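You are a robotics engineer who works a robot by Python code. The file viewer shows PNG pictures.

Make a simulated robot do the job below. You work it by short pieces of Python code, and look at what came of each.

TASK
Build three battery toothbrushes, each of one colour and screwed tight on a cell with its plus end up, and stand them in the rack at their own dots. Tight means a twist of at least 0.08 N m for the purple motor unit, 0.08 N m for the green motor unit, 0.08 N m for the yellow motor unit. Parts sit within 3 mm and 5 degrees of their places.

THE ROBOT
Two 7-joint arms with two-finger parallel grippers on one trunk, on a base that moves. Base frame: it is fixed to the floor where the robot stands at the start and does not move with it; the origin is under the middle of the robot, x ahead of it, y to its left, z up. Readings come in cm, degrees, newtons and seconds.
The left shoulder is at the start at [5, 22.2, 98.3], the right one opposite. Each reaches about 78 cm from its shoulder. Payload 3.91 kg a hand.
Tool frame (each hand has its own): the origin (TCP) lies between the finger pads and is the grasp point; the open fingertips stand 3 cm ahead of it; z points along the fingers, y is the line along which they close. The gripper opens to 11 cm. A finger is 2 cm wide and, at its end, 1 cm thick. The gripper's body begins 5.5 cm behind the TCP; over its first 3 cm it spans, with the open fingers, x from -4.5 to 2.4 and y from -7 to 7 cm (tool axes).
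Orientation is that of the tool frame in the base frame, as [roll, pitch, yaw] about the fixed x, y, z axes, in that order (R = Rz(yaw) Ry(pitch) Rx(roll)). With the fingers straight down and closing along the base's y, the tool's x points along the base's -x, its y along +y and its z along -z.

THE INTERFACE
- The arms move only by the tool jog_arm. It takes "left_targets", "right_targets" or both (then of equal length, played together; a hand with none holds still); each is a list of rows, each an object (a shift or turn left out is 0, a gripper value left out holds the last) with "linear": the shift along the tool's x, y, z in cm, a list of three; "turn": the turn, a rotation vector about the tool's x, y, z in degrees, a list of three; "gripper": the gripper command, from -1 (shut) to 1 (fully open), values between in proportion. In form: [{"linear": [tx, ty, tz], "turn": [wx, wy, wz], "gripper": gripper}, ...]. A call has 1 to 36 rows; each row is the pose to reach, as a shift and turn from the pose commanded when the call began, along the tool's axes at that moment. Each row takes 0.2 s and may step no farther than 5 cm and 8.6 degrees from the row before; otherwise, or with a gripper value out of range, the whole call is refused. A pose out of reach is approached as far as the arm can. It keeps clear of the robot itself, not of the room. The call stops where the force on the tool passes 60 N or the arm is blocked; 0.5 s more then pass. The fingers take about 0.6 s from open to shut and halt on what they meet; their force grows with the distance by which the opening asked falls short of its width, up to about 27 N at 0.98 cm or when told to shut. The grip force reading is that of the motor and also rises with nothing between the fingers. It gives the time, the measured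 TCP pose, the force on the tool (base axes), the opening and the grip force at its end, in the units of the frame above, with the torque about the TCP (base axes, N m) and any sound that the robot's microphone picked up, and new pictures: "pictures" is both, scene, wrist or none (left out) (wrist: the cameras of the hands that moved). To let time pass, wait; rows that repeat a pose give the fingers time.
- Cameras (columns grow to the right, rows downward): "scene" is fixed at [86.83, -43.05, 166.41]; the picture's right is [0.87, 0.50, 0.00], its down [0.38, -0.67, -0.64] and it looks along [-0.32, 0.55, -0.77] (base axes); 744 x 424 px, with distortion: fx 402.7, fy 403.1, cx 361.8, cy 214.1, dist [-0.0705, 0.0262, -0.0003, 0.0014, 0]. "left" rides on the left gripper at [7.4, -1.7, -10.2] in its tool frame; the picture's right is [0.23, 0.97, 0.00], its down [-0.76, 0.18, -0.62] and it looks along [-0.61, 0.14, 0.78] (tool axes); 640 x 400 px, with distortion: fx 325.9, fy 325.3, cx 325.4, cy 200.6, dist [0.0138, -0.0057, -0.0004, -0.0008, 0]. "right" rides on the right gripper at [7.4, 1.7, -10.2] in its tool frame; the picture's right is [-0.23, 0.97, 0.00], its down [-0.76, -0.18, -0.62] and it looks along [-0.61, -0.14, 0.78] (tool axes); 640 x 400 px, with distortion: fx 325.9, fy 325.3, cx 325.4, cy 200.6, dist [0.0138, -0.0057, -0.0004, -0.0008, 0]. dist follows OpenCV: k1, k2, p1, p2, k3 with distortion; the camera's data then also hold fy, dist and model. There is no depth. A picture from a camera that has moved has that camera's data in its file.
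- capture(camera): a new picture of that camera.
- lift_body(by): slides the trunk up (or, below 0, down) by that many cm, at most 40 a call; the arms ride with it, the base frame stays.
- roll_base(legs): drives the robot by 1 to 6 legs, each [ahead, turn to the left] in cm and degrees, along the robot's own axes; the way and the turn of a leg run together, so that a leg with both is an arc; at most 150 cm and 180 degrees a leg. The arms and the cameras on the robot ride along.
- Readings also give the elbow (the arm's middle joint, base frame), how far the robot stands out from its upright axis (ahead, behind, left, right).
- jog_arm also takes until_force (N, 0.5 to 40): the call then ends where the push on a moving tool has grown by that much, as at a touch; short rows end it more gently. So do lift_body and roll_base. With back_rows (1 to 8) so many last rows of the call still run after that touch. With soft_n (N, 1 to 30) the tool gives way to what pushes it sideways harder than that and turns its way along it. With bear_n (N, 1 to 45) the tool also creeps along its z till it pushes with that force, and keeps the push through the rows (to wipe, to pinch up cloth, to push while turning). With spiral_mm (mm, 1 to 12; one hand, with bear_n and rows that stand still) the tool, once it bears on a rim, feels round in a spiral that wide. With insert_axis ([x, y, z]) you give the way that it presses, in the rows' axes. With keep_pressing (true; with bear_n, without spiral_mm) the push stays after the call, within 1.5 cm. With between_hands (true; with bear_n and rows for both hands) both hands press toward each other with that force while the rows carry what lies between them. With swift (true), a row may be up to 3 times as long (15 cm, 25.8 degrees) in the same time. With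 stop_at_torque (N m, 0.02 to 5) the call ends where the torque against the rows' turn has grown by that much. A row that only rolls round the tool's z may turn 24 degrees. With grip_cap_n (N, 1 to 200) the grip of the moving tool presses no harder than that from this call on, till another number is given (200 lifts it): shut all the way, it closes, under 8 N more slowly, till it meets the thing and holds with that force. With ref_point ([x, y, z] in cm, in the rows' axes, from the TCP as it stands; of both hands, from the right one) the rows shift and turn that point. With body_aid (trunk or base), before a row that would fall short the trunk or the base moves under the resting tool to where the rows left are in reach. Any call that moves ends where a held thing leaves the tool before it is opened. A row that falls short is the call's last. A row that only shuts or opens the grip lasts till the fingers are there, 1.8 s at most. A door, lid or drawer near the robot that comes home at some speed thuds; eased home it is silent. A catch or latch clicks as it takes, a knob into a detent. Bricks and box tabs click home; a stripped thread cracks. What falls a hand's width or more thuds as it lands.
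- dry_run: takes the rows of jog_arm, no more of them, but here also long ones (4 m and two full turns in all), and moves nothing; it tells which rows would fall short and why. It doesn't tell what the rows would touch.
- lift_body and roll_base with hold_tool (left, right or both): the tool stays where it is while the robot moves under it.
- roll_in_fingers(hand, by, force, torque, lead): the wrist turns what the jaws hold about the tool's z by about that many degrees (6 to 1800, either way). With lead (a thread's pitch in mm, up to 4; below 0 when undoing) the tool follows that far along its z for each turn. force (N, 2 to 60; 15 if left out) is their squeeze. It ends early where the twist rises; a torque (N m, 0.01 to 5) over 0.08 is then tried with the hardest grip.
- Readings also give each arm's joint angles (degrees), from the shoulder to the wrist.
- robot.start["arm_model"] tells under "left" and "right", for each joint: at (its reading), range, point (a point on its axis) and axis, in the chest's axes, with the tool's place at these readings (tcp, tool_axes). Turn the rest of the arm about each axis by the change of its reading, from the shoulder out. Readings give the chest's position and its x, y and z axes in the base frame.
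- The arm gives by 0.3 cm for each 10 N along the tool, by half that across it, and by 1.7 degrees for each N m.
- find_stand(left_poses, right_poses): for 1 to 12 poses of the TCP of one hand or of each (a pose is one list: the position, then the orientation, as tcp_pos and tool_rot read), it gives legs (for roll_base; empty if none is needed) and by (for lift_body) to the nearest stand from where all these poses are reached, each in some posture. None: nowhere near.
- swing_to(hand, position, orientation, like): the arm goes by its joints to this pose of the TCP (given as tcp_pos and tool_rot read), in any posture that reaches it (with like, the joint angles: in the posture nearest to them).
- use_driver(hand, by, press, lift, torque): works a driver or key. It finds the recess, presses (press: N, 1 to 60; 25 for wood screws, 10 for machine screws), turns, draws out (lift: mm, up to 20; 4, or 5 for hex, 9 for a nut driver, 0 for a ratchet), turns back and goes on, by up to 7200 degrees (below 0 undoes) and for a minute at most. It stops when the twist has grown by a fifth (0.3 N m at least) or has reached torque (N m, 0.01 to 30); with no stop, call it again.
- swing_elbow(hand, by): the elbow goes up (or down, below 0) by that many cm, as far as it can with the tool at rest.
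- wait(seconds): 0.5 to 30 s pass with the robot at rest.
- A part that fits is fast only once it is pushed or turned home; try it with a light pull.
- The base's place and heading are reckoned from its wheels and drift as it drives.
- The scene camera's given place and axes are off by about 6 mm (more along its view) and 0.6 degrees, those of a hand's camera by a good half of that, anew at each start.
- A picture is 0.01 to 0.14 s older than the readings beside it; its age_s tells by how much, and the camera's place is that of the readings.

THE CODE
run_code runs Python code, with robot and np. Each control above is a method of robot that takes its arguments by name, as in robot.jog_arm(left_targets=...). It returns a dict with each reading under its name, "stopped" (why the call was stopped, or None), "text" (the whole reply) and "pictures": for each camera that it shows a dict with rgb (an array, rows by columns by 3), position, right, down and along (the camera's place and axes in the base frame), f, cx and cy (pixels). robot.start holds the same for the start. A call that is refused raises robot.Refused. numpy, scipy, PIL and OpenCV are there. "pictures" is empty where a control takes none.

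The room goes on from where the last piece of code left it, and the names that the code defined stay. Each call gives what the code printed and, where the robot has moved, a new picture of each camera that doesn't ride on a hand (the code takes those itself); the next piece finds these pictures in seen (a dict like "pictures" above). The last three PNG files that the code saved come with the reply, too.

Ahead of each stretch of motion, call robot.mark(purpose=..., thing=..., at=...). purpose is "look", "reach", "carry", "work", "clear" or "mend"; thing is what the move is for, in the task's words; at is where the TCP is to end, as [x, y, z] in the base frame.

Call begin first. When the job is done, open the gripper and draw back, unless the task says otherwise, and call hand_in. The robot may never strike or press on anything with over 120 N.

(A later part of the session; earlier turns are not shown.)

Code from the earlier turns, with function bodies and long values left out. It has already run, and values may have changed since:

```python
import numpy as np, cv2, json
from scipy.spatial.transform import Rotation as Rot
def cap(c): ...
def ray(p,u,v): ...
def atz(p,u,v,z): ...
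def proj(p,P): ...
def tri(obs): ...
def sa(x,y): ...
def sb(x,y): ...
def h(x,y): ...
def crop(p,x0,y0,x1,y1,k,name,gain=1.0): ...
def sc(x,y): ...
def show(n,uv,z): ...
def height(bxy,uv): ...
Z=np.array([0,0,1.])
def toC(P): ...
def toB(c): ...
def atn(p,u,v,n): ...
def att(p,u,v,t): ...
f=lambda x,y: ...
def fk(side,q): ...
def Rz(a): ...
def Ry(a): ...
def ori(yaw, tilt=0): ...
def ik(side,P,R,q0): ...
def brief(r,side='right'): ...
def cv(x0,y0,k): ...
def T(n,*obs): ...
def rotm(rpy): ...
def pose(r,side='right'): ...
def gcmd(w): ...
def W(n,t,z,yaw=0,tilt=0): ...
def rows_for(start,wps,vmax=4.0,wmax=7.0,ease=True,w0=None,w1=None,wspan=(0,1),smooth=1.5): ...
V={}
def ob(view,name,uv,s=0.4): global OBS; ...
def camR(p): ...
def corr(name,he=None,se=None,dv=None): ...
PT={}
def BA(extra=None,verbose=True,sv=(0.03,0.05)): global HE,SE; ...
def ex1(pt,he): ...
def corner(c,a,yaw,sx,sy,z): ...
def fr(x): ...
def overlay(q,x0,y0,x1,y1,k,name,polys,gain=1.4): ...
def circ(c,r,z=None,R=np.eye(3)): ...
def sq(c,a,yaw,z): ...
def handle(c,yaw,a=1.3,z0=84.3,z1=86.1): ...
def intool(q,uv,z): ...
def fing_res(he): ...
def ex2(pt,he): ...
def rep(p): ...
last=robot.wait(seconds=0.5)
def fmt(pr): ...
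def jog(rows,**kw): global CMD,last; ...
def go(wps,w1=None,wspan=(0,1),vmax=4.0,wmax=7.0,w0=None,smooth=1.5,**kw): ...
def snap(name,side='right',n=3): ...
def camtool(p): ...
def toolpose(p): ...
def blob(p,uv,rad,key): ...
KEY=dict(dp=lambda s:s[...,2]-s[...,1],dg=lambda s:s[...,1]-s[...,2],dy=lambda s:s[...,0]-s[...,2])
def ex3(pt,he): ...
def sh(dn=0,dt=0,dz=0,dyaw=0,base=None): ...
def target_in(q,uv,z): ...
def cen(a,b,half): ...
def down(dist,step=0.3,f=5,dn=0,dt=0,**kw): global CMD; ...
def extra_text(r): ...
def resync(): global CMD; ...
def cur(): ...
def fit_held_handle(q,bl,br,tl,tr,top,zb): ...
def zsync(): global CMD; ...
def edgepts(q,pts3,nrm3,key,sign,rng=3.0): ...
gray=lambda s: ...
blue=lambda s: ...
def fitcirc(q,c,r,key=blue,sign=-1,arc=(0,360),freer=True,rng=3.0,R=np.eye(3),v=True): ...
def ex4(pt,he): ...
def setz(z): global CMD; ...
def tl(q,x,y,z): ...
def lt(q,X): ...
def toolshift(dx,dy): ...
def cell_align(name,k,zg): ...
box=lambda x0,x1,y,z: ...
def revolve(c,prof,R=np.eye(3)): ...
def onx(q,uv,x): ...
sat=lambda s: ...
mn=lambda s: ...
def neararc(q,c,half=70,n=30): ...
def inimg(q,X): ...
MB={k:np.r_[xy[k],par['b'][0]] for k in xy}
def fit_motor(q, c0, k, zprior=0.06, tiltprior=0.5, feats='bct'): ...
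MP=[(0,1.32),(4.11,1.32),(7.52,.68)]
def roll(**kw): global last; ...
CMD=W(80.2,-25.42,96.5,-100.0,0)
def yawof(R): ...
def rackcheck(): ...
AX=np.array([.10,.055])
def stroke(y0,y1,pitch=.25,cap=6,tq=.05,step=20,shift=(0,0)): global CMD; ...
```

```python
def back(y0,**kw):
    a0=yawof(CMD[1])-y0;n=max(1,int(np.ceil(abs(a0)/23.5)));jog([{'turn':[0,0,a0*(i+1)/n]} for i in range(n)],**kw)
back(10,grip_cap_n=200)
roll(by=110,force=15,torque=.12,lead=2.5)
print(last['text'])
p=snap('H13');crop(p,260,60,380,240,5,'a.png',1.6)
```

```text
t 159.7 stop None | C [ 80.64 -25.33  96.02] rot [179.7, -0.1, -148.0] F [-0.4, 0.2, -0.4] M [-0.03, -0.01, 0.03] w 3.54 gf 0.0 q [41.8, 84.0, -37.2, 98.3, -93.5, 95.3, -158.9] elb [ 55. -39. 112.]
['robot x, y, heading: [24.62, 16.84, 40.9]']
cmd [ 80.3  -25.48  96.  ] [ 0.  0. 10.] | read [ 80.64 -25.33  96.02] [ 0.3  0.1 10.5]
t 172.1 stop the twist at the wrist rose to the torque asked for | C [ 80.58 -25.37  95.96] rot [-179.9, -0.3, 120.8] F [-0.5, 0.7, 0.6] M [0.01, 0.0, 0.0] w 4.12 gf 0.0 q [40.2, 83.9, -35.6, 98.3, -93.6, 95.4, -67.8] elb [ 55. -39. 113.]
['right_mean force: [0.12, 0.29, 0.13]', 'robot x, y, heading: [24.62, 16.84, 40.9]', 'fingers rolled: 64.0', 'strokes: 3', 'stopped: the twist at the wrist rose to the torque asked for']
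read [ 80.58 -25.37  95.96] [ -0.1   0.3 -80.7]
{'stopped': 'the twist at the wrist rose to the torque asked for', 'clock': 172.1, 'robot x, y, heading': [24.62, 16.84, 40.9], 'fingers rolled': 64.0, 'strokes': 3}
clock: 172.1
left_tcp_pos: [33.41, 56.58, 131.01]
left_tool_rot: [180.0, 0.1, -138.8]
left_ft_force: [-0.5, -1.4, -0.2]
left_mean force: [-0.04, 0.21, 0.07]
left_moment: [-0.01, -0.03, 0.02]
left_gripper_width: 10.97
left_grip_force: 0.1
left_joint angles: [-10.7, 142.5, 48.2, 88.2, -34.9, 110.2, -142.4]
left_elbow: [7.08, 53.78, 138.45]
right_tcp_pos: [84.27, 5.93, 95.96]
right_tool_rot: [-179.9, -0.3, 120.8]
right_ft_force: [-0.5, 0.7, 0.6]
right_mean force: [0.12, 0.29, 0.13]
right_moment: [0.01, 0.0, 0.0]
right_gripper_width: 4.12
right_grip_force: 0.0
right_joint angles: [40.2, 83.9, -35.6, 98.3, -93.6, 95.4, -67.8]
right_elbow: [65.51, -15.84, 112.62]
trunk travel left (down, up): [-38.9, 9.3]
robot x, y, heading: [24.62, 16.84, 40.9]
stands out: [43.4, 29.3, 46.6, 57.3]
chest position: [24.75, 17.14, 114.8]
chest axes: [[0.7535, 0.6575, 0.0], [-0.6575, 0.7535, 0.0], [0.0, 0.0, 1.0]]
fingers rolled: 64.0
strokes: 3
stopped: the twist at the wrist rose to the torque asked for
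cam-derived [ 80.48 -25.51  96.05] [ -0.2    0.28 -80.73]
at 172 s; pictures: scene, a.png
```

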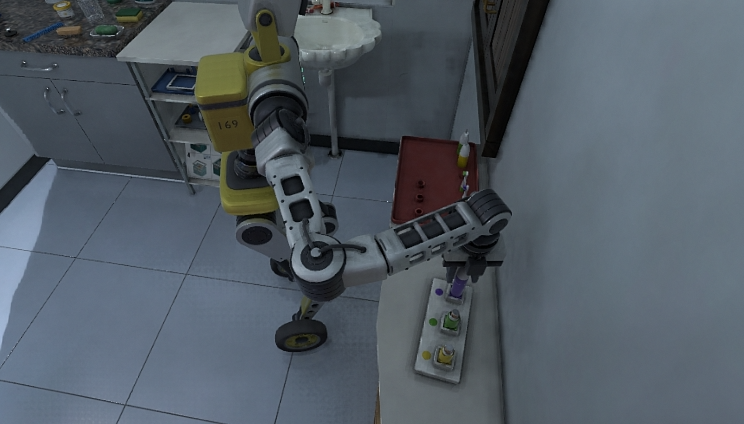

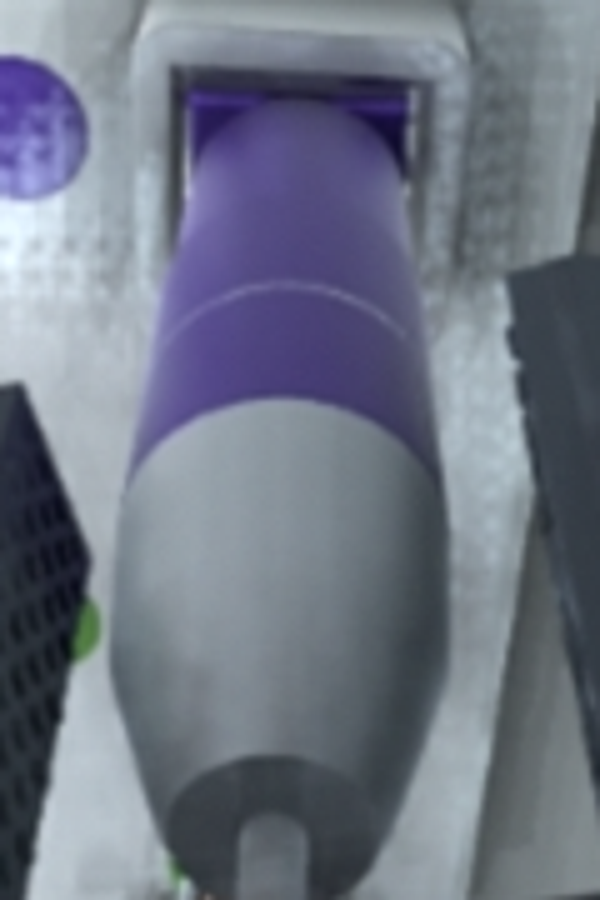

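```python
CMD=W(80.45,-25.43,95.98,-80.7,0)
jog([{'gripper':-1}],grip_cap_n=20)
jog([{'turn':[0,0,a]} for a in(1,2,3)],stop_at_torque=.15)
ms=[last['right_moment'][2]]
for i in range(4): last=robot.wait(seconds=.5);ms.append(last['right_moment'][2])
print(ms,np.mean(ms),fmt(pose(last)))
```

```text
t 173.3 stop None | C [ 80.57 -25.36  95.96] rot [-179.9, -0.3, 120.8] F [-0.5, -0.4, -0.3] M [-0.02, -0.03, -0.01] w 2.59 gf 16.2 q [40.2, 83.9, -35.6, 98.3, -93.6, 95.4, -67.8] elb [ 55. -39. 113.]
['right_mean force: [0.01, 0.12, 0.07]', 'robot x, y, heading: [24.62, 16.84, 40.9]']
cmd [ 80.45 -25.43  95.98] [  0.    0.  -80.7] | read [ 80.57 -25.36  95.96] [ -0.1   0.3 -80.7]
t 174.3 stop None | C [ 80.57 -25.35  95.96] rot [-179.9, -0.4, 117.6] F [-0.1, 0.4, 0.1] M [0.03, -0.03, -0.01] w 2.59 gf 16.0 q [40.1, 83.9, -35.5, 98.3, -93.6, 95.4, -64.6] elb [ 55. -39. 113.]
['robot x, y, heading: [24.62, 16.84, 40.9]']
cmd [ 80.45 -25.43  95.98] [  0.    0.  -83.7] | read [ 80.57 -25.35  95.96] [ -0.1   0.4 -83.9]
[-0.01, 0.03, -0.03, 0.01, 0.01] 0.0019999999999999996 [ 80.57 -25.35  95.96] [ -0.1   0.4 -83.9]
at 176 s; pictures: scene
```

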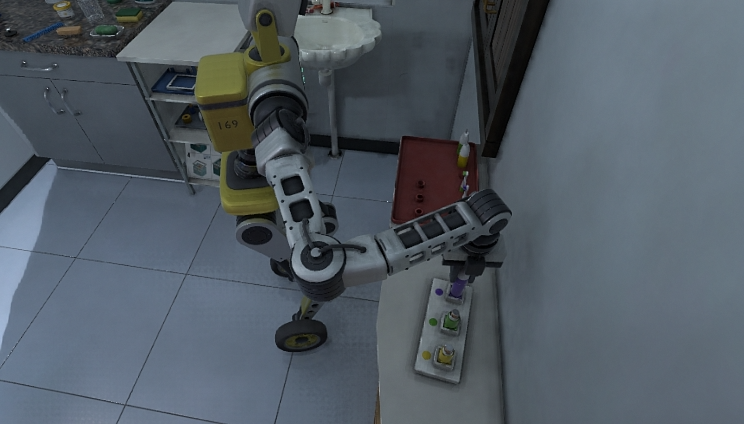

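```python
p=snap('H14');crop(p,275,55,365,125,10,'a.png',1.6);crop(V['H13'],275,55,365,125,10,'b.png',1.6)
y0=yawof(CMD[1]);C0=CMD
r=jog([{'turn':[0,0,a]} for a in np.arange(1,13,1.0).tolist()],stop_at_torque=.11)
if r['stopped']: CMD=(C0[0],C0[1]@Rz(y0-yawof(pose(r)[1])))
ms=[last['right_moment'][2]]
for i in range(3): last=robot.wait(seconds=.5);ms.append(last['right_moment'][2])
print(ms,np.mean(ms),fmt(pose(last)))
p=snap('H15');crop(p,275,55,365,125,10,'c.png',1.6)
```

```text
cam-derived [ 80.5  -25.43  96.01] [ -0.24   0.4  -83.95]
t 177.2 stop stopped in row 3 (right hand): the torque grew by the amount asked; the commanded pose is now the measured one | C [ 80.49 -25.38  96.05] rot [180.0, -0.3, 117.0] F [-0.1, 0.3, -0.2] M [0.01, 0.07, 0.13] w 2.59 gf 16.5 q [40.0, 84.1, -35.5, 98.5, -93.6, 95.2, -63.9] elb [ 55. -39. 113.]
['robot x, y, heading: [24.62, 16.84, 40.9]']
cmd [ 80.45 -25.43  95.98] [  0.    0.  -95.7] | read [ 80.49 -25.38  96.05] [  0.    0.3 -84.5]
[0.13, 0.11, 0.12, 0.13] 0.1225 [ 80.5  -25.38  96.05] [  0.    0.3 -84.5]
cam-derived [ 80.53 -25.42  96.05] [ -0.13   0.25 -84.52]
at 179 s; pictures: scene, a.png, b.png, c.png
```

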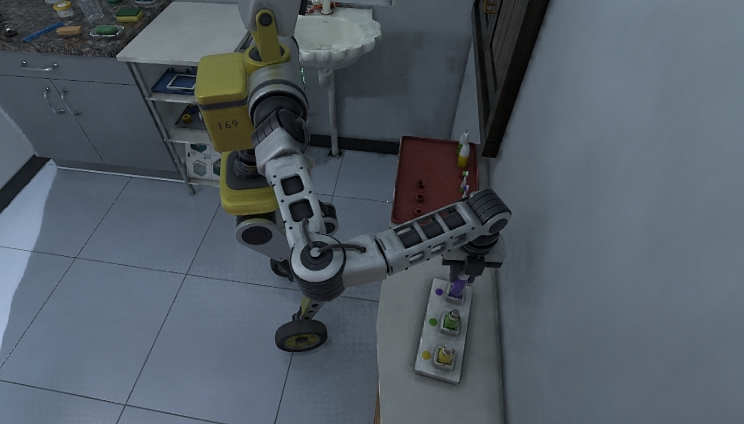

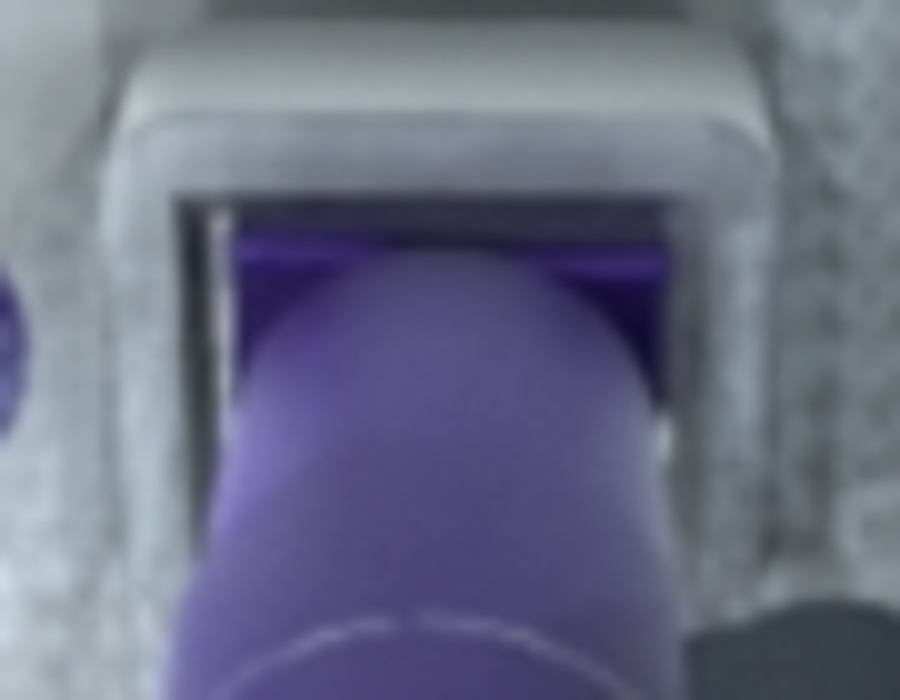

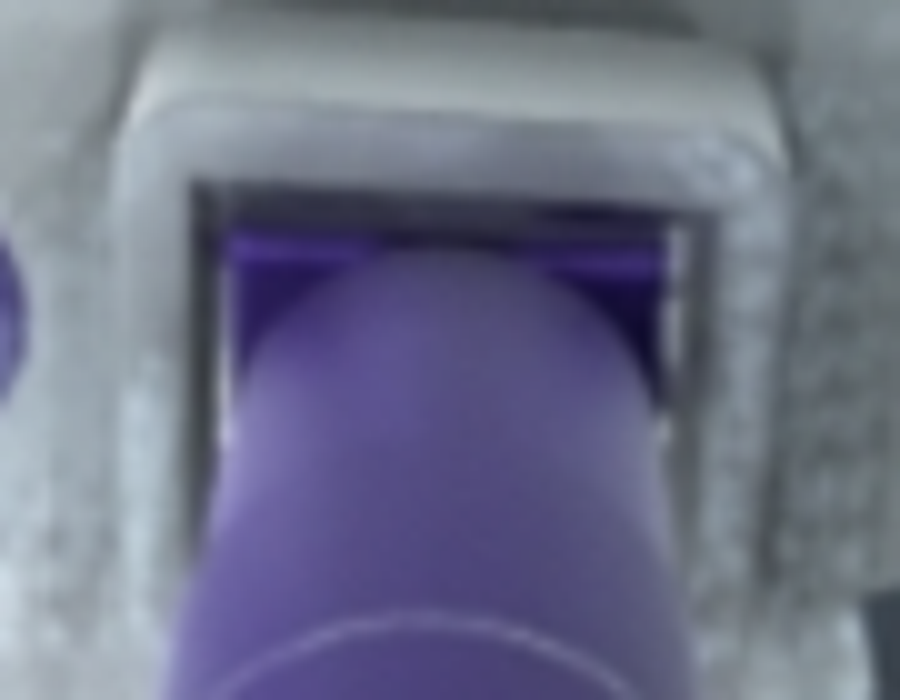

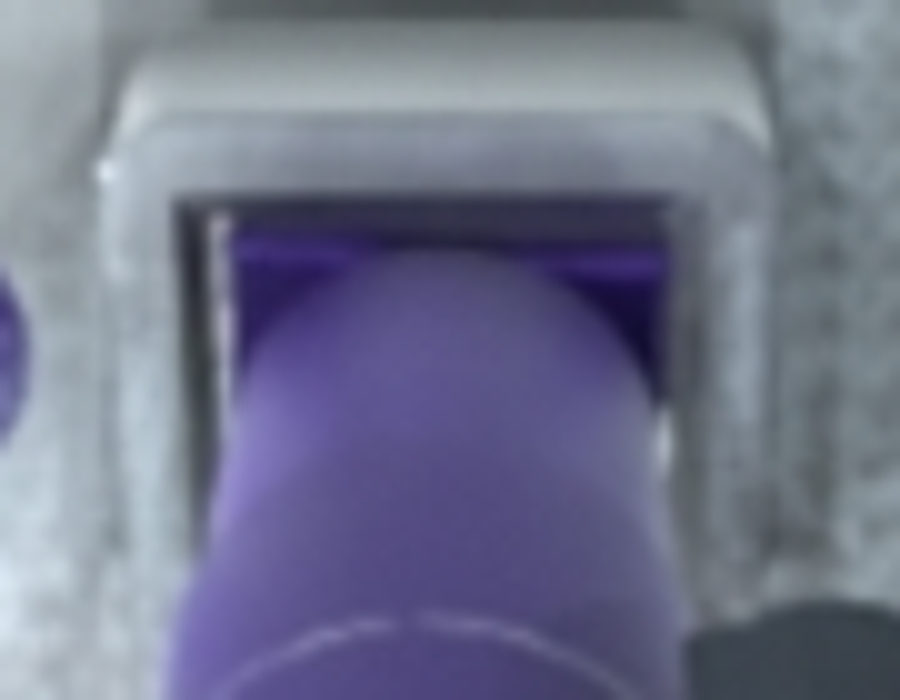

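```python
CMD=(toB((80.5,-25.4,96.05)),Rot.from_matrix([cur()[1],pose(last)[1]]).mean().as_matrix());print(fmt(CMD))
robot.mark(purpose='clear',thing='purple motor unit',at=toB((80.0,-20,99)).tolist())
jog([{'gripper':gcmd(3.6)}],grip_cap_n=200)
robot.mark(purpose='reach',thing='yellow motor unit',at=toB((82.1,18.88,89.7)).tolist())
wps=[sh(0,0,2),W(80.0,-20.5,100.5,-84.5),W(77.5,-8,101.5,-40,7),W(78.5,9,101,0,15),W(82.12,18.88,100,0,15),W(82.12,18.88,98.0,0,15)]
rows=rows_for(CMD,wps,smooth=1.6);print(len(rows),robot.dry_run(right_targets=rows)['text'])
go(wps,vmax=4,smooth=1.6)
p=snap('I1');q=corr('I1')
mb,Rm=fit_motor(q,MB['y'],'y',tiltprior=.1,feats='ct');print(toC(mb),toC(mb-q['tool'][0]))
overlay(q,200,0,480,200,5,'a.png',revolve(mb,MP,Rm)+revolve(MB['g']+mb-MB['y'],MP))
```

```text
[ 80.5  -25.4   96.05] [ -0.06   0.28 -84.51]
t 179.3 stop None | C [ 80.5  -25.38  96.05] rot [180.0, -0.3, 117.1] F [-0.2, -0.3, -0.2] M [-0.02, 0.01, 0.02] w 3.59 gf 0.0 q [40.1, 84.0, -35.5, 98.5, -93.6, 95.2, -64.0] elb [ 55. -39. 113.]
['right_mean force: [0.01, -0.11, -0.13]', 'robot x, y, heading: [24.62, 16.84, 40.9]']
cmd [ 80.5  -25.4   96.05] [ -0.06   0.28 -84.51] | read [ 80.5  -25.38  96.05] [  0.    0.3 -84.4]
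19 every row is in reach
t 183.6 stop None | C [82.18 18.98 98.16] rot [-179.8, 14.9, -158.5] F [-0.8, -0.2, 0.7] M [-0.02, 0.0, 0.0] w 3.59 gf 0.0 q [85.6, 16.8, -80.2, 79.1, -110.7, 95.2, -100.5] elb [ 71.  -9. 113.]
['robot x, y, heading: [24.62, 16.84, 40.9]']
cmd [82.12 18.88 98.  ] [ -0. -15.   0.] | read [82.18 18.98 98.16] [ -0.2 -14.9  -0. ]
cam-derived [82.37 18.96 98.1 ] [ -0.12 -14.85   0.13]
motor fit shift [-0.06  0.02  0.01] lean [0.   0.01] rms 0.09
[82.02 18.9  84.85] [ -0.19  -0.03 -13.23]
at 184 s; pictures: scene, a.png
```

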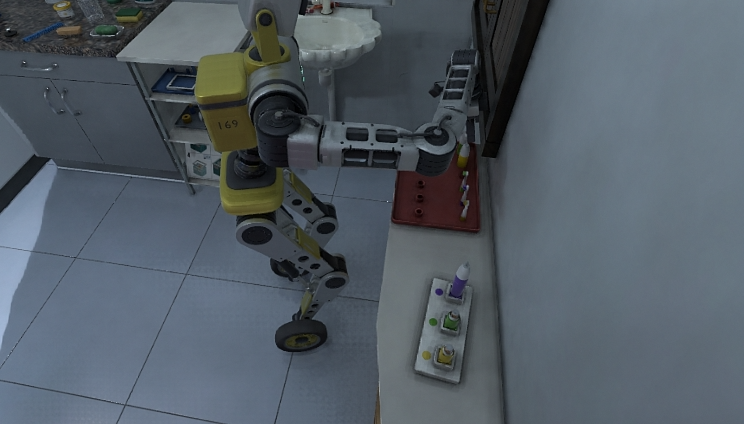

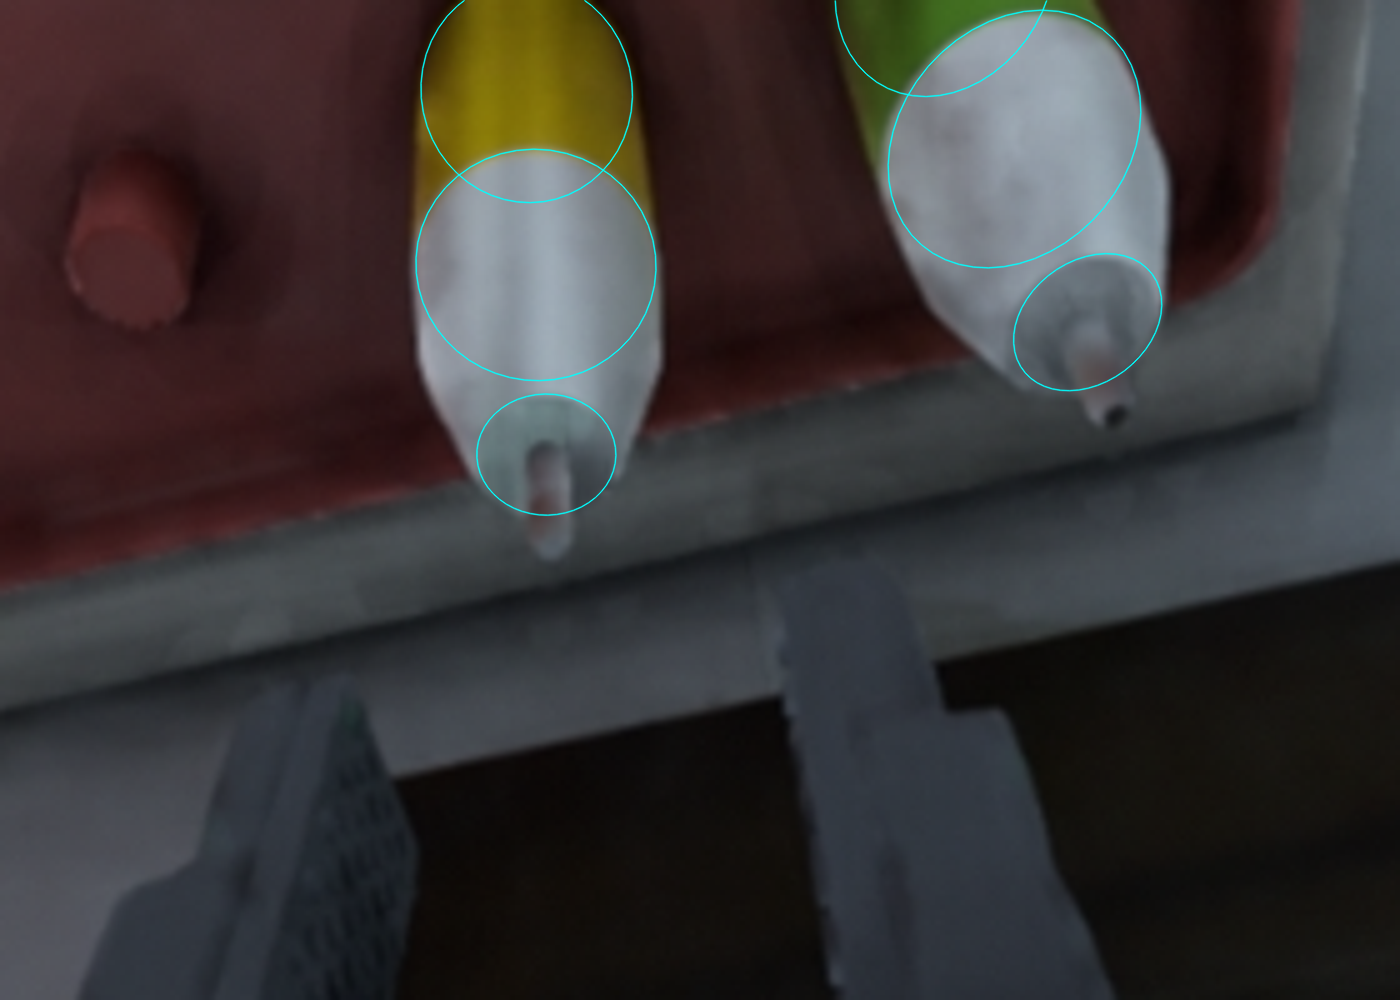

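```python
go([sh(-.15,-.06,-2),sh(-.15,-.06,-8.42)],vmax=2.2)
p=snap('I2');q=corr('I2')
mb,Rm=fit_motor(q,MB['y'],'y',tiltprior=.1);print(toC(mb),'in tool',lt(q,mb));HM=lt(q,mb)
assert abs(HM[1])<.25
jog([{'gripper':-1}],grip_cap_n=200)
assert 2.3<last['right_gripper_width']<2.8
p=snap('I3');crop(p,200,0,440,270,4,'b.png',1.5)
robot.mark(purpose='carry',thing='yellow motor unit',at=toB((78.3,-40.25,96.6)).tolist())
wps=[sh(0,0,5),W(79.5,16,99,0,15),W(73.5,-10,101,-10,15),W(72.5,-27,101.5,-15,15),W(78.22,-40.25,101,-15,15),W(78.22,-40.25,99.2,-15,15)]
rows=rows_for(CMD,wps,vmax=3.5,smooth=1.6);print(len(rows),robot.dry_run(right_targets=rows)['text'])
go(wps,vmax=3.5,smooth=1.6)
def motor_align(name,k,hm,arc=(80,250),rng=4):
    p=snap(name);q=corr(name);mb,Rm=fit_motor(q,tl(q,*hm),k);print('motor bottom',toC(mb),lt(q,mb))
    cn2,r2=fitcirc(q,np.r_[PT['s'+k][:2],91.1],1.05,blue if k!='p' else gray,-1,arc=arc,rng=rng,freer=False);d=toC(cn2-mb);print('offset',d)
    overlay(q,250,0,390,270,5,'a.png',revolve(mb,MP,Rm)+[circ(cn2,1.05),circ(cn2,1.25)],1.3);return d
d=motor_align('I4','y',HM)
```

```text
t 185.2 stop None | C [82.11 18.87 89.56] rot [-179.9, 15.0, -158.5] F [-0.1, 0.3, -0.3] M [0.0, 0.0, 0.0] w 3.59 gf 0.0 q [78.0, 17.0, -85.1, 78.2, -116.3, 86.6, -99.0] elb [ 71.  -9. 109.]
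['robot x, y, heading: [24.62, 16.84, 40.9]']
cmd [81.97 18.82 89.58] [ -0. -15.   0.] | read [82.11 18.87 89.56] [ -0.1 -15.   -0. ]
cam-derived [82.12 19.01 89.62] [  0.01 -14.95  -0.05]
motor fit shift [-0.11  0.09 -0.07] lean [ 0.   -0.01] rms 0.15
[81.98 18.97 84.77] in tool [1.32 0.08 4.64]
t 185.7 stop None | C [82.12 18.85 89.54] rot [-179.9, 15.0, -158.5] F [0.0, -0.4, -0.5] M [0.01, 0.0, -0.01] w 2.61 gf 27.1 q [77.9, 17.0, -85.1, 78.2, -116.3, 86.6, -98.9] elb [ 70.  -9. 109.]
['right_mean force: [-0.28, -0.33, 0.19]', 'robot x, y, heading: [24.62, 16.84, 40.9]']
cmd [81.97 18.82 89.58] [ -0. -15.   0.] | read [82.12 18.85 89.54] [ -0.1 -15.   -0. ]
cam-derived [82.12 19.   89.6 ] [  0.01 -14.95  -0.07]
22 every row is in reach
t 190.5 stop None | C [ 78.23 -40.25  99.23] rot [180.0, 14.9, -173.4] F [0.0, -0.8, -0.7] M [0.01, 0.0, -0.03] w 2.62 gf 26.6 q [81.0, 107.1, -79.1, 96.9, -93.4, 78.5, -154.9] elb [ 45. -42. 116.]
['robot x, y, heading: [24.62, 16.84, 40.9]']
cmd [ 78.22 -40.25  99.2 ] [ -0. -15. -15.] | read [ 78.23 -40.25  99.23] [  0.  -14.9 -14.9]
cam-derived [ 78.38 -40.32  99.2 ] [ -0.03 -14.86 -14.92]
motor fit shift [ 0.04 -0.02 -0.  ] lean [0.03 0.59] rms 0.23
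motor bottom [ 78.25 -40.19  94.39] [1.28 0.07 4.65]
circ [ 78.32 -40.13  91.1 ] r 1.05 rms 0.15
offset [ 0.07  0.06 -3.29]
at 191 s; pictures: scene, b.png, a.png
```

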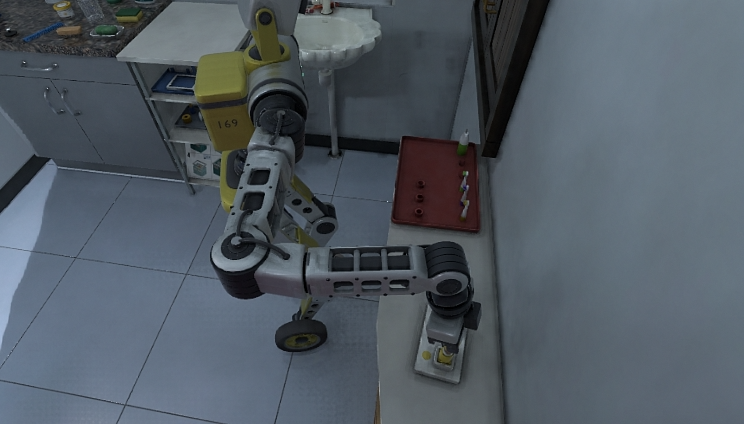

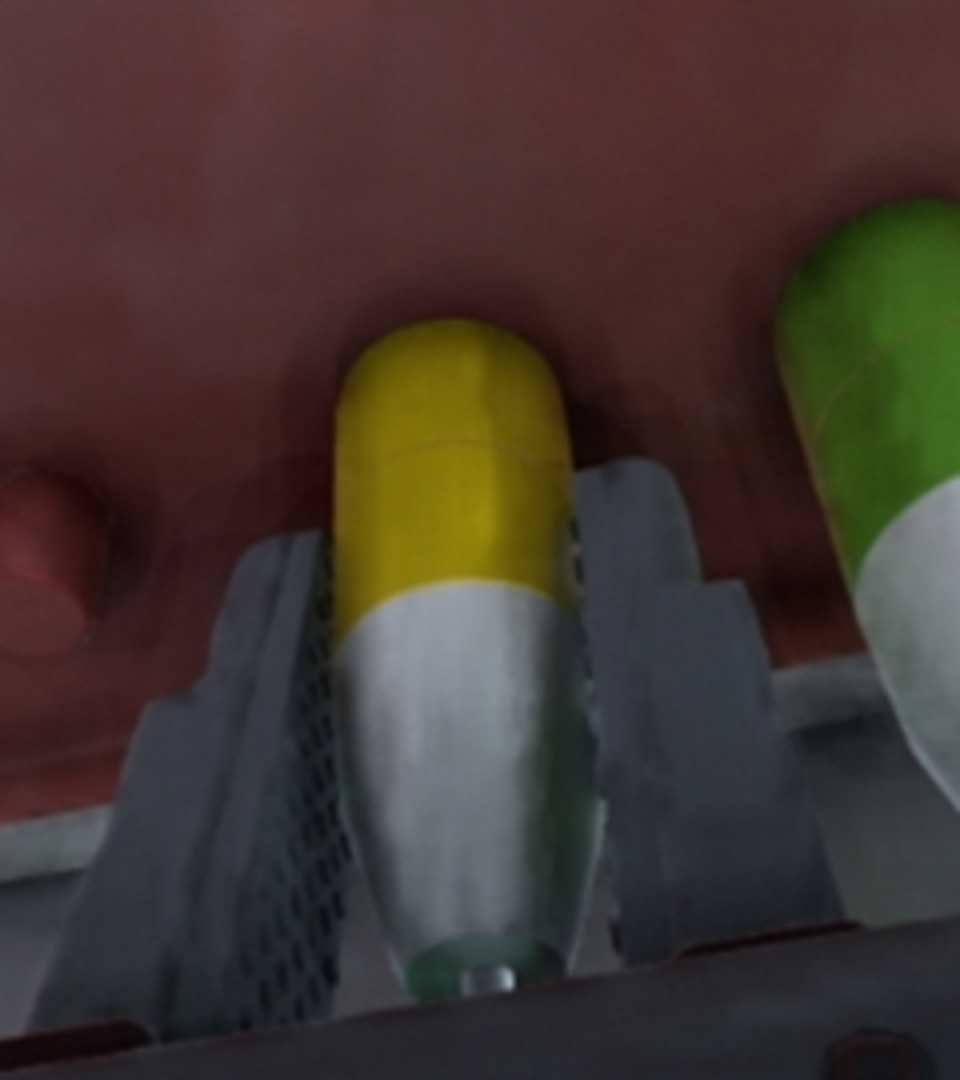

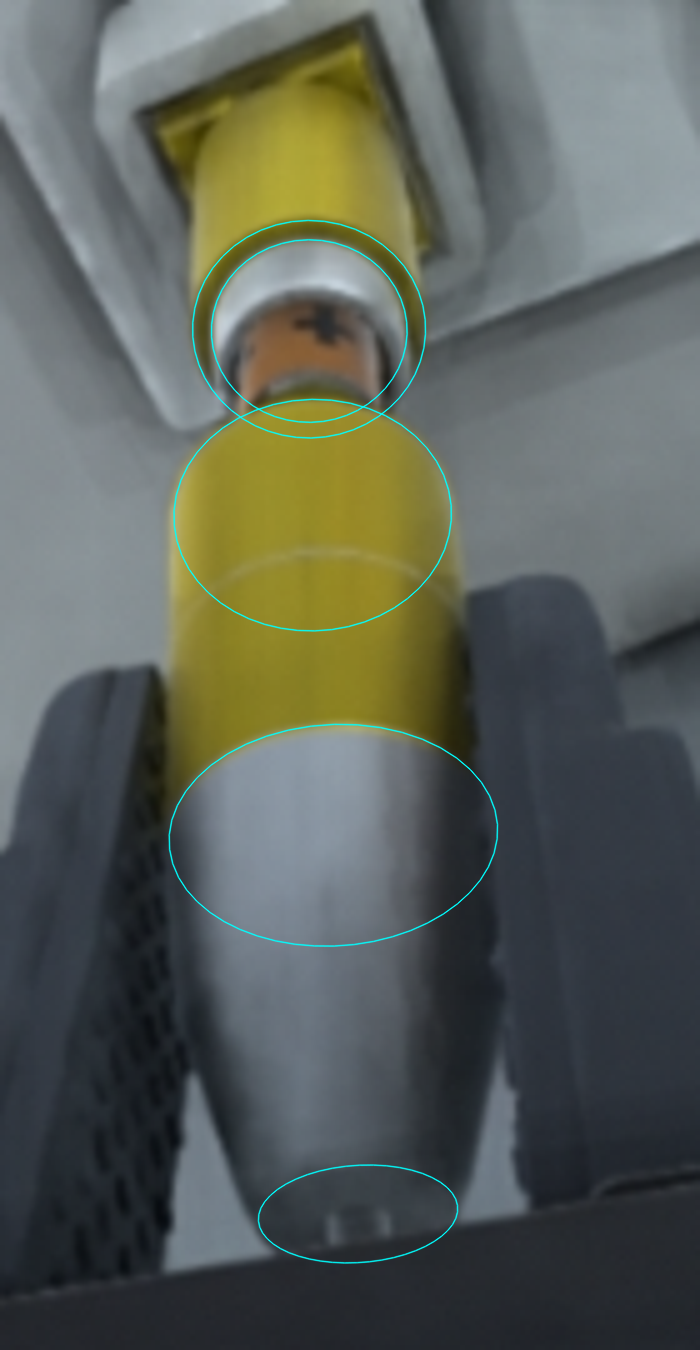

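```python
r=down(3.4,step=.3,f=8,dn=.02,dt=.05)
d=motor_align('I5','y',HM,arc=(125,205),rng=3)
```

```text
t 193.3 stop stopped in row 12 (right hand): the force on the tool changed by as much as was asked; the commanded pose now lies on the row's line, as far along as the tool got | C [ 78.28 -40.18  97.  ] rot [180.0, 14.9, -173.4] F [-0.2, 0.6, 1.3] M [-0.01, -0.02, 0.0] w 2.62 gf 27.2 q [79.2, 106.9, -81.7, 97.1, -93.6, 74.1, -154.1] elb [ 45. -42. 116.]
['robot x, y, heading: [24.62, 16.84, 40.9]']
cmd [ 78.24 -40.2   95.8 ] [ -0. -15. -15.] | read [ 78.28 -40.18  97.  ] [  0.  -14.9 -14.9]
cmd reset [ 78.24 -40.2   96.97] [ -0. -15. -15.]
cam-derived [ 78.32 -40.    97.01] [ -0.05 -14.81 -14.96]
motor fit shift [ 0.06 -0.02  0.01] lean [0.05 0.28] rms 0.19
motor bottom [ 78.27 -40.05  92.18] [1.26 0.08 4.64]
circ [ 78.15 -40.14  91.1 ] r 1.05 rms 0.06
offset [-0.12 -0.08 -1.08]
at 193 s; pictures: scene, a.png
```

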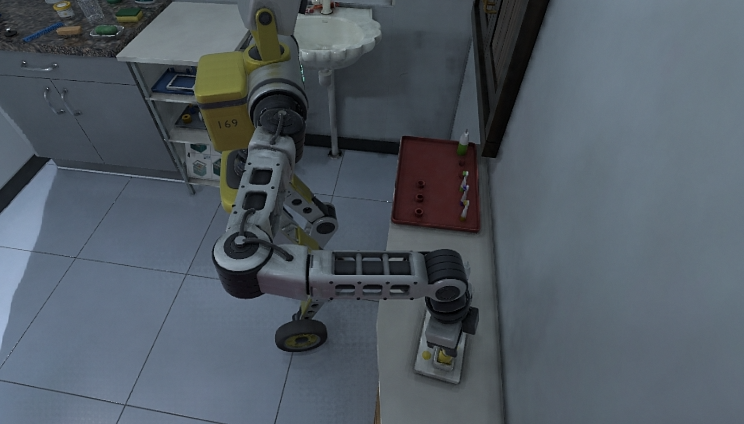

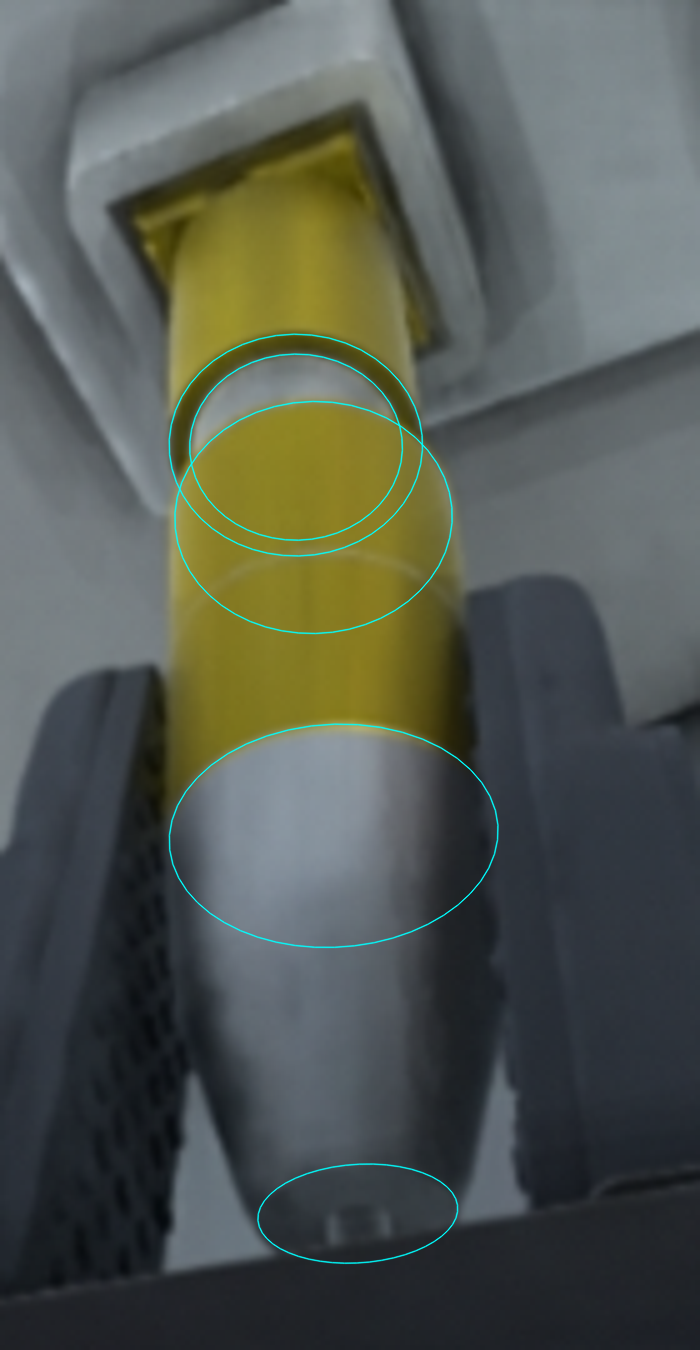

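```python
r=down(1.3,step=.2,f=8,dn=-.13,dt=-.08)
d=motor_align('I6','y',HM,arc=(140,190),rng=2)
```

```text
t 194.8 stop stopped in row 5 (right hand): the force on the tool changed by as much as was asked; the commanded pose now lies on the row's line, as far along as the tool got | C [ 78.18 -40.23  96.93] rot [180.0, 14.8, -173.4] F [0.1, 0.0, -0.9] M [0.01, -0.03, -0.02] w 2.62 gf 26.8 q [78.8, 107.2, -81.7, 97.3, -93.4, 73.7, -154.1] elb [ 45. -42. 117.]
['robot x, y, heading: [24.62, 16.84, 40.9]']
cmd [ 78.11 -40.28  95.67] [ -0. -15. -15.] | read [ 78.18 -40.23  96.93] [  0.  -14.8 -14.9]
cmd reset [ 78.11 -40.28  96.9 ] [ -0. -15. -15.]
cam-derived [ 78.11 -40.27  96.97] [ -0.11 -14.76 -14.9 ]
motor fit shift [ 0.05 -0.03  0.01] lean [-0.07  0.33] rms 0.23
motor bottom [ 78.12 -40.2   92.12] [1.26 0.06 4.64]
circ [ 78.31 -40.23  91.1 ] r 1.05 rms 0.0
offset [ 0.19 -0.03 -1.02]
at 195 s; pictures: scene, a.png
```

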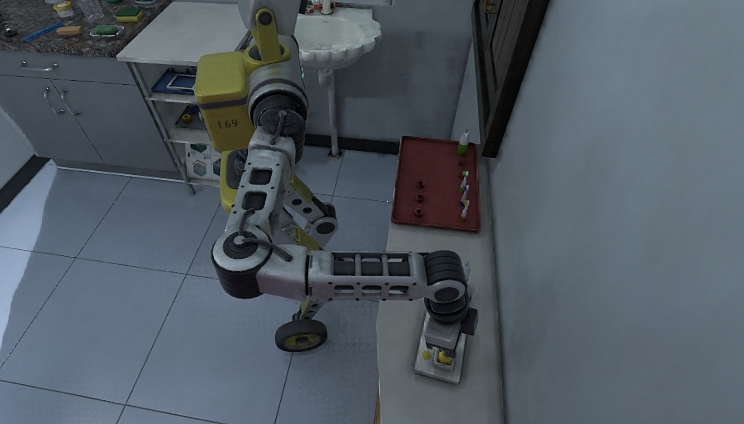

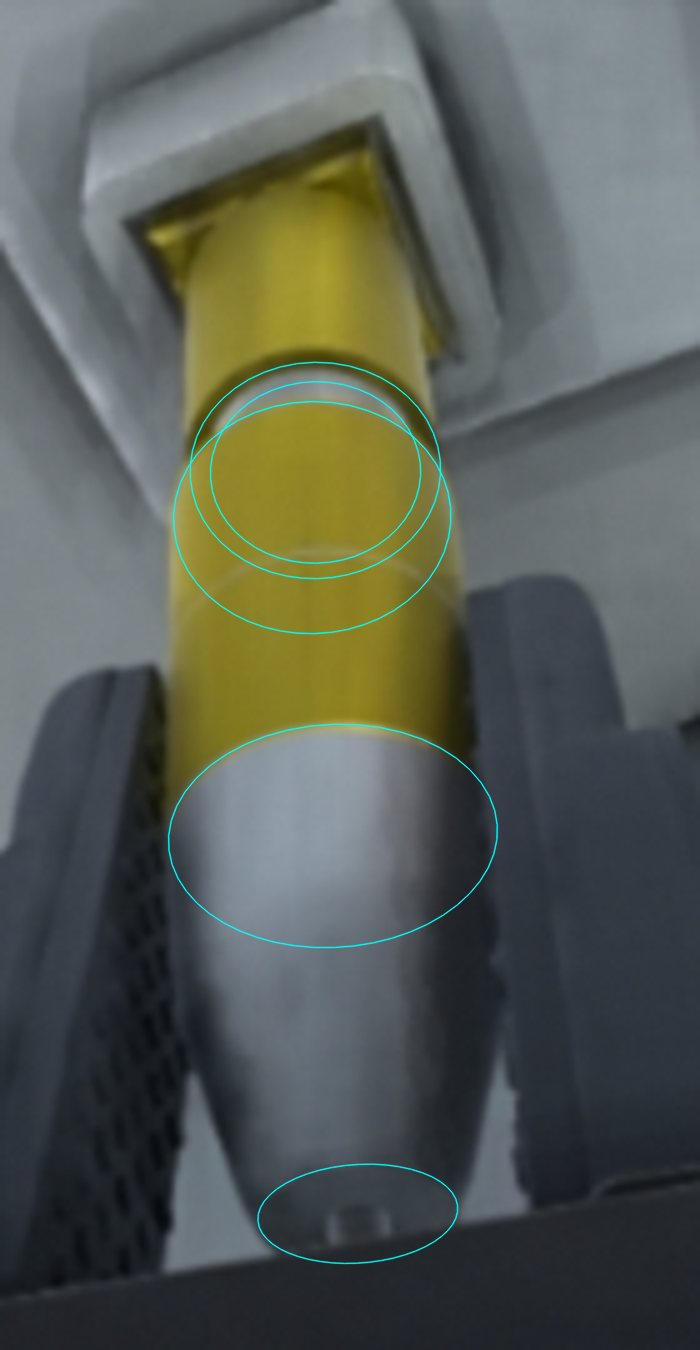

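```python
r=down(1.2,step=.2,f=9,dn=-.09,dt=.0)
p=snap('I7');crop(p,250,0,390,270,5,'a.png',1.3)
```

```text
t 196.9 stop stopped in row 7 (right hand): the force on the tool changed by as much as was asked; the commanded pose now lies on the row's line, as far along as the tool got | C [ 77.92 -40.25  96.49] rot [179.9, 15.4, -173.5] F [1.0, 0.5, 1.9] M [-0.03, 0.01, 0.0] w 2.62 gf 27.4 q [78.2, 107.8, -82.4, 98.1, -93.6, 71.9, -153.8] elb [ 44. -42. 117.]
['robot x, y, heading: [24.62, 16.84, 40.9]']
cmd [ 78.02 -40.28  95.7 ] [ -0. -15. -15.] | read [ 77.92 -40.25  96.49] [  0.1 -15.4 -15. ]
cmd reset [ 78.02 -40.28  96.46] [ -0. -15. -15.]
cam-derived [ 78.11 -40.21  96.4 ] [  0.11 -15.38 -15.08]
at 197 s; pictures: scene, a.png
```

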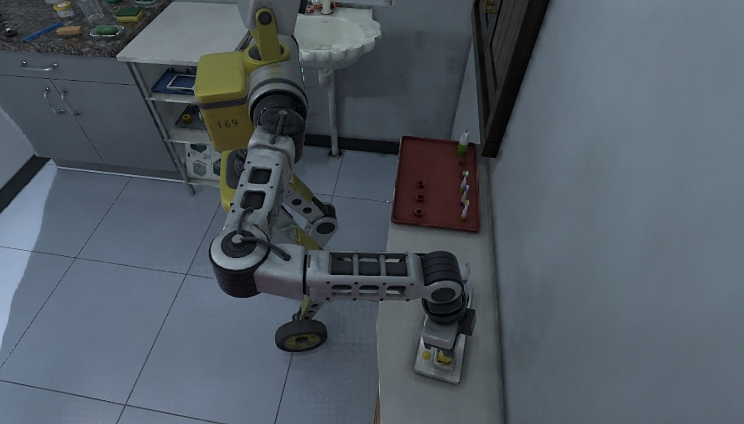

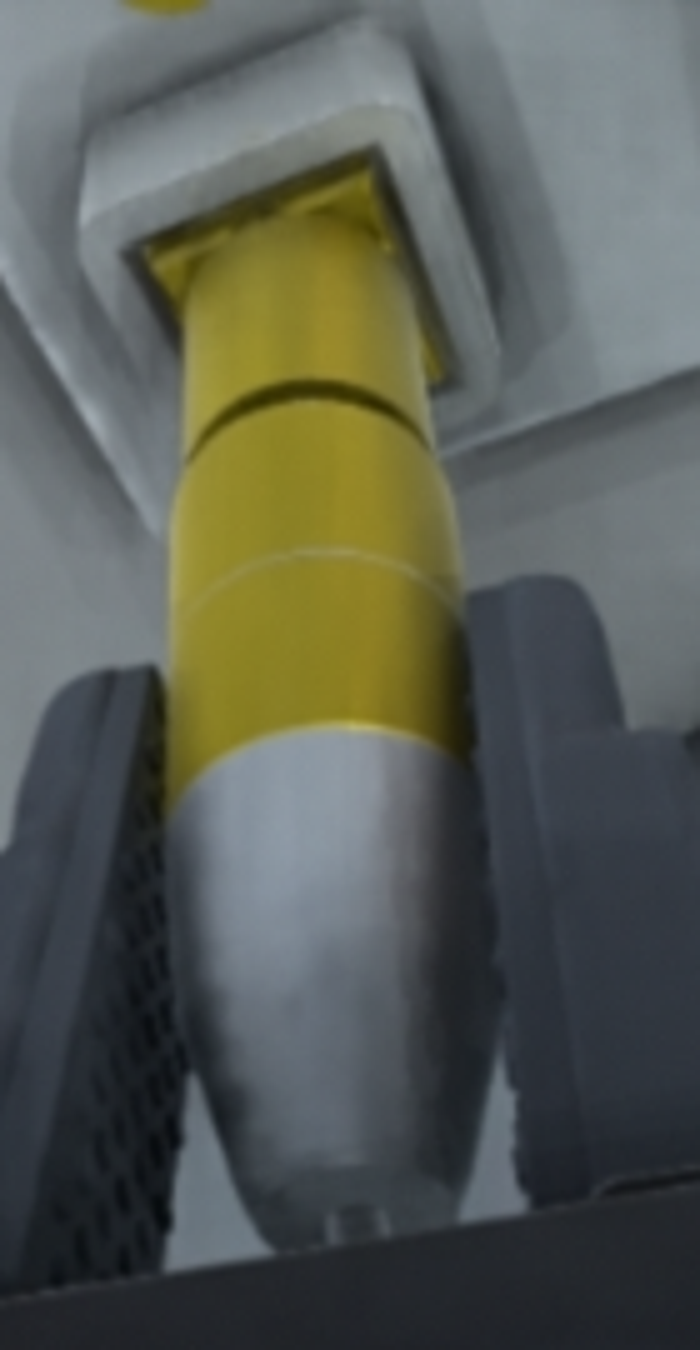

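```python
robot.mark(purpose='work',thing='yellow motor unit',at=toB((78.3,-40.28,96.0)).tolist())
jog([{'gripper':gcmd(3.5)}])
go([W(78.22,-40.3,96.5,-12,0)],wmax=7)
def centre(name,k,zb):
    p=snap(name);q=corr(name);mb,Rm=fit_motor(q,np.r_[tl(q,AX[0],AX[1],4.85)[:2],zb],k);o=lt(q,mb+Rm@[0,0,3]);print('motor bottom',toC(mb),'mid in tool',o,'shift',o[:2]-AX)
    overlay(q,220,40,420,270,5,'a.png',revolve(mb,MP,Rm),1.3);return o[:2]-AX
sft=centre('I8','y',91.68)
```

```text
t 197.4 stop None | C [ 77.96 -40.2   96.38] rot [-179.9, 15.1, -173.3] F [0.6, -0.5, 0.4] M [-0.05, 0.01, 0.0] w 3.47 gf 0.1 q [78.1, 107.7, -82.4, 98.0, -93.6, 72.4, -153.7] elb [ 44. -42. 117.]
['right_mean force: [0.31, 0.0, 1.0]', 'robot x, y, heading: [24.62, 16.84, 40.9]']
cmd [ 78.02 -40.28  96.46] [ -0. -15. -15.] | read [ 77.96 -40.2   96.38] [ -0.1 -15.1 -14.8]
t 198.7 stop None | C [ 78.16 -40.07  96.42] rot [180.0, -0.1, -170.5] F [-0.2, 0.1, 0.7] M [-0.01, 0.03, -0.04] w 3.47 gf 0.2 q [76.7, 98.2, -78.2, 84.1, -88.0, 88.9, -162.3] elb [ 49. -41. 116.]
['robot x, y, heading: [24.62, 16.84, 40.9]']
cmd [ 78.22 -40.3   96.5 ] [ -0.  -0. -12.] | read [ 78.16 -40.07  96.42] [  0.    0.1 -12. ]
cam-derived [ 78.2  -40.14  96.37] [ -0.12   0.18 -11.93]
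motor fit shift [-0.32  0.22  0.01] lean [3.22 2.94] rms 0.98
motor bottom [ 77.78 -39.89  91.69] mid in tool [0.34 0.01 1.76] shift [ 0.24 -0.04]
at 199 s; pictures: scene, a.png
```

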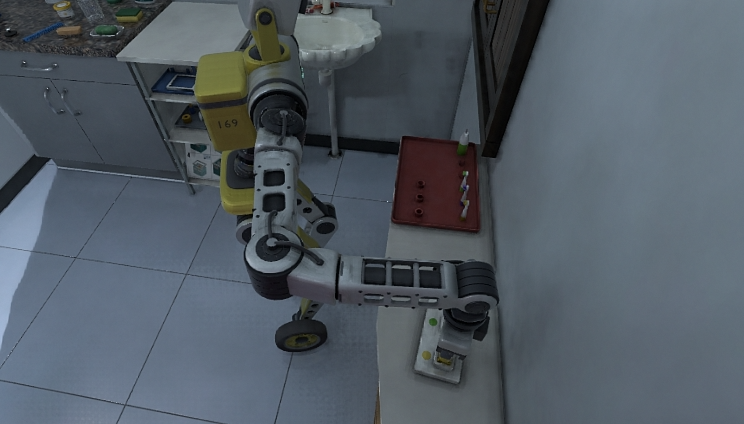

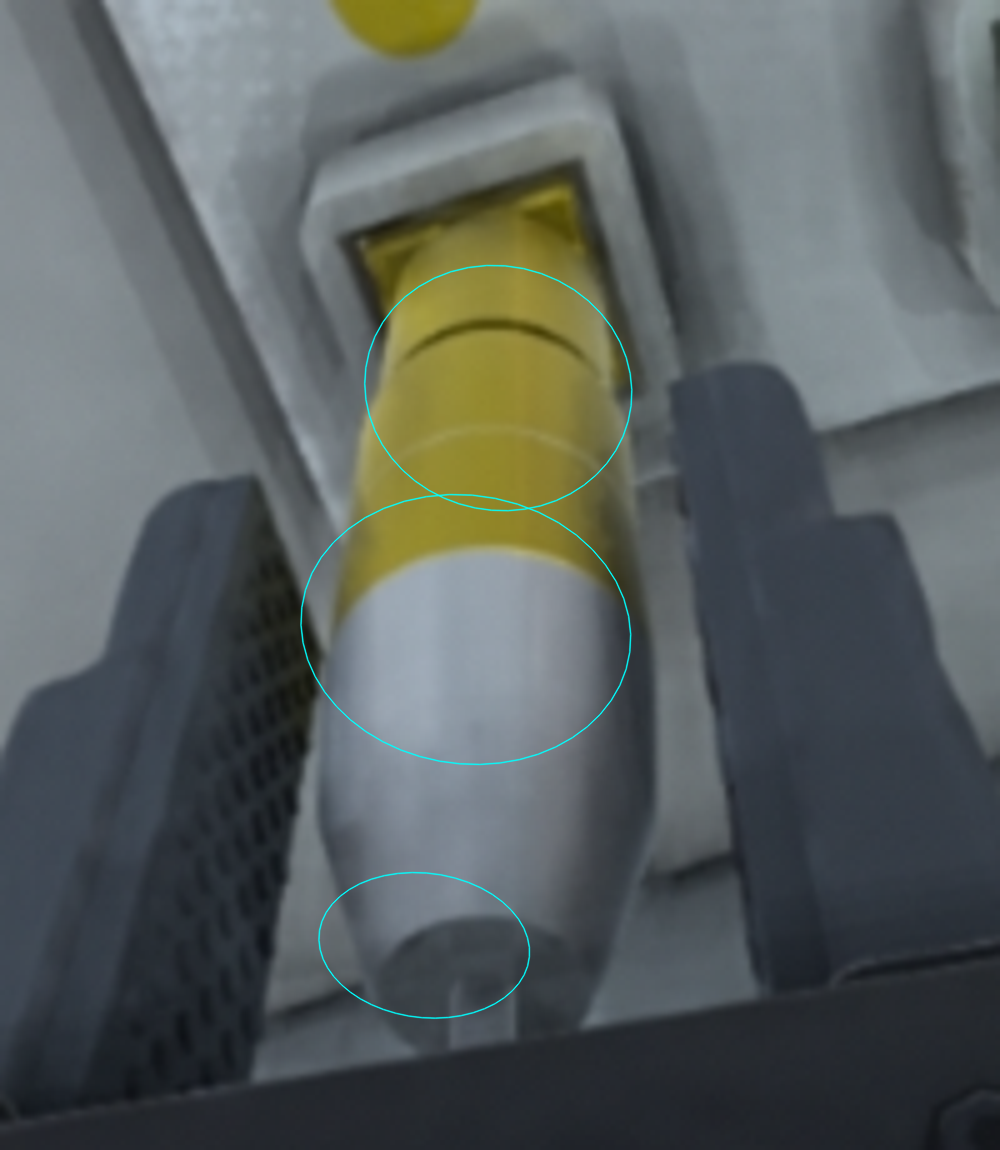

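```python
def centre(name,k,zb,new=True,c0=None):
    if new: snap(name)
    q=corr(name);best=None
    for dn in(0,-.15,.15):
        for dt in(0,-.15,.15):
            c=np.r_[(PT['s'+k]+toB((dn,dt,0)))[:2],zb]
            cc_=c+Z*MP[1][0];e=neararc(q,cc_,50);uv,n,g=edgepts(q,cc_+1.32*e,e,mn,-1,2.5)
            if best is None or np.mean(g)>best[0]: best=(np.mean(g),c)
    mb,Rm=fit_motor(q,best[1],k,tiltprior=.3,feats='ct');o=lt(q,mb+Rm@[0,0,4]);print('motor bottom',toC(mb),'mid in tool',o,'shift',o[:2]-AX)
    overlay(q,220,40,420,270,5,'a.png',revolve(mb,MP,Rm),1.3);return o[:2]-AX
sft=centre('I8','y',91.68,new=False)
for nm,zb in(('H8',91.68),('H11_1',91.36),('H13',91.1)): centre(nm,'p',zb,new=False)
sft=centre('I8','y',91.68,new=False)
```

```text
motor fit shift [-0.15  0.07  0.17] lean [-0.02  0.21] rms 0.39
motor bottom [ 78.31 -40.16  91.85] mid in tool [-0.12  0.05  0.58] shift [-0.22 -0.01]
motor fit shift [0.04 0.03 0.07] lean [-0.04  0.17] rms 0.19
motor bottom [ 80.18 -25.46  91.75] mid in tool [ 0.01 -0.09  0.83] shift [-0.09 -0.15]
motor fit shift [ 0.07 -0.03  0.07] lean [0.23 0.  ] rms 0.2
motor bottom [ 80.5  -25.36  91.43] mid in tool [0.11 0.04 0.91] shift [ 0.01 -0.01]
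motor fit shift [-0.02  0.06  0.08] lean [0.12 0.11] rms 0.2
motor bottom [ 80.41 -25.28  91.18] mid in tool [0.16 0.05 0.83] shift [ 0.06 -0.  ]
motor fit shift [-0.15  0.07  0.17] lean [-0.02  0.21] rms 0.39
motor bottom [ 78.31 -40.16  91.85] mid in tool [-0.12  0.05  0.58] shift [-0.22 -0.01]
at 199 s; pictures: a.png
```

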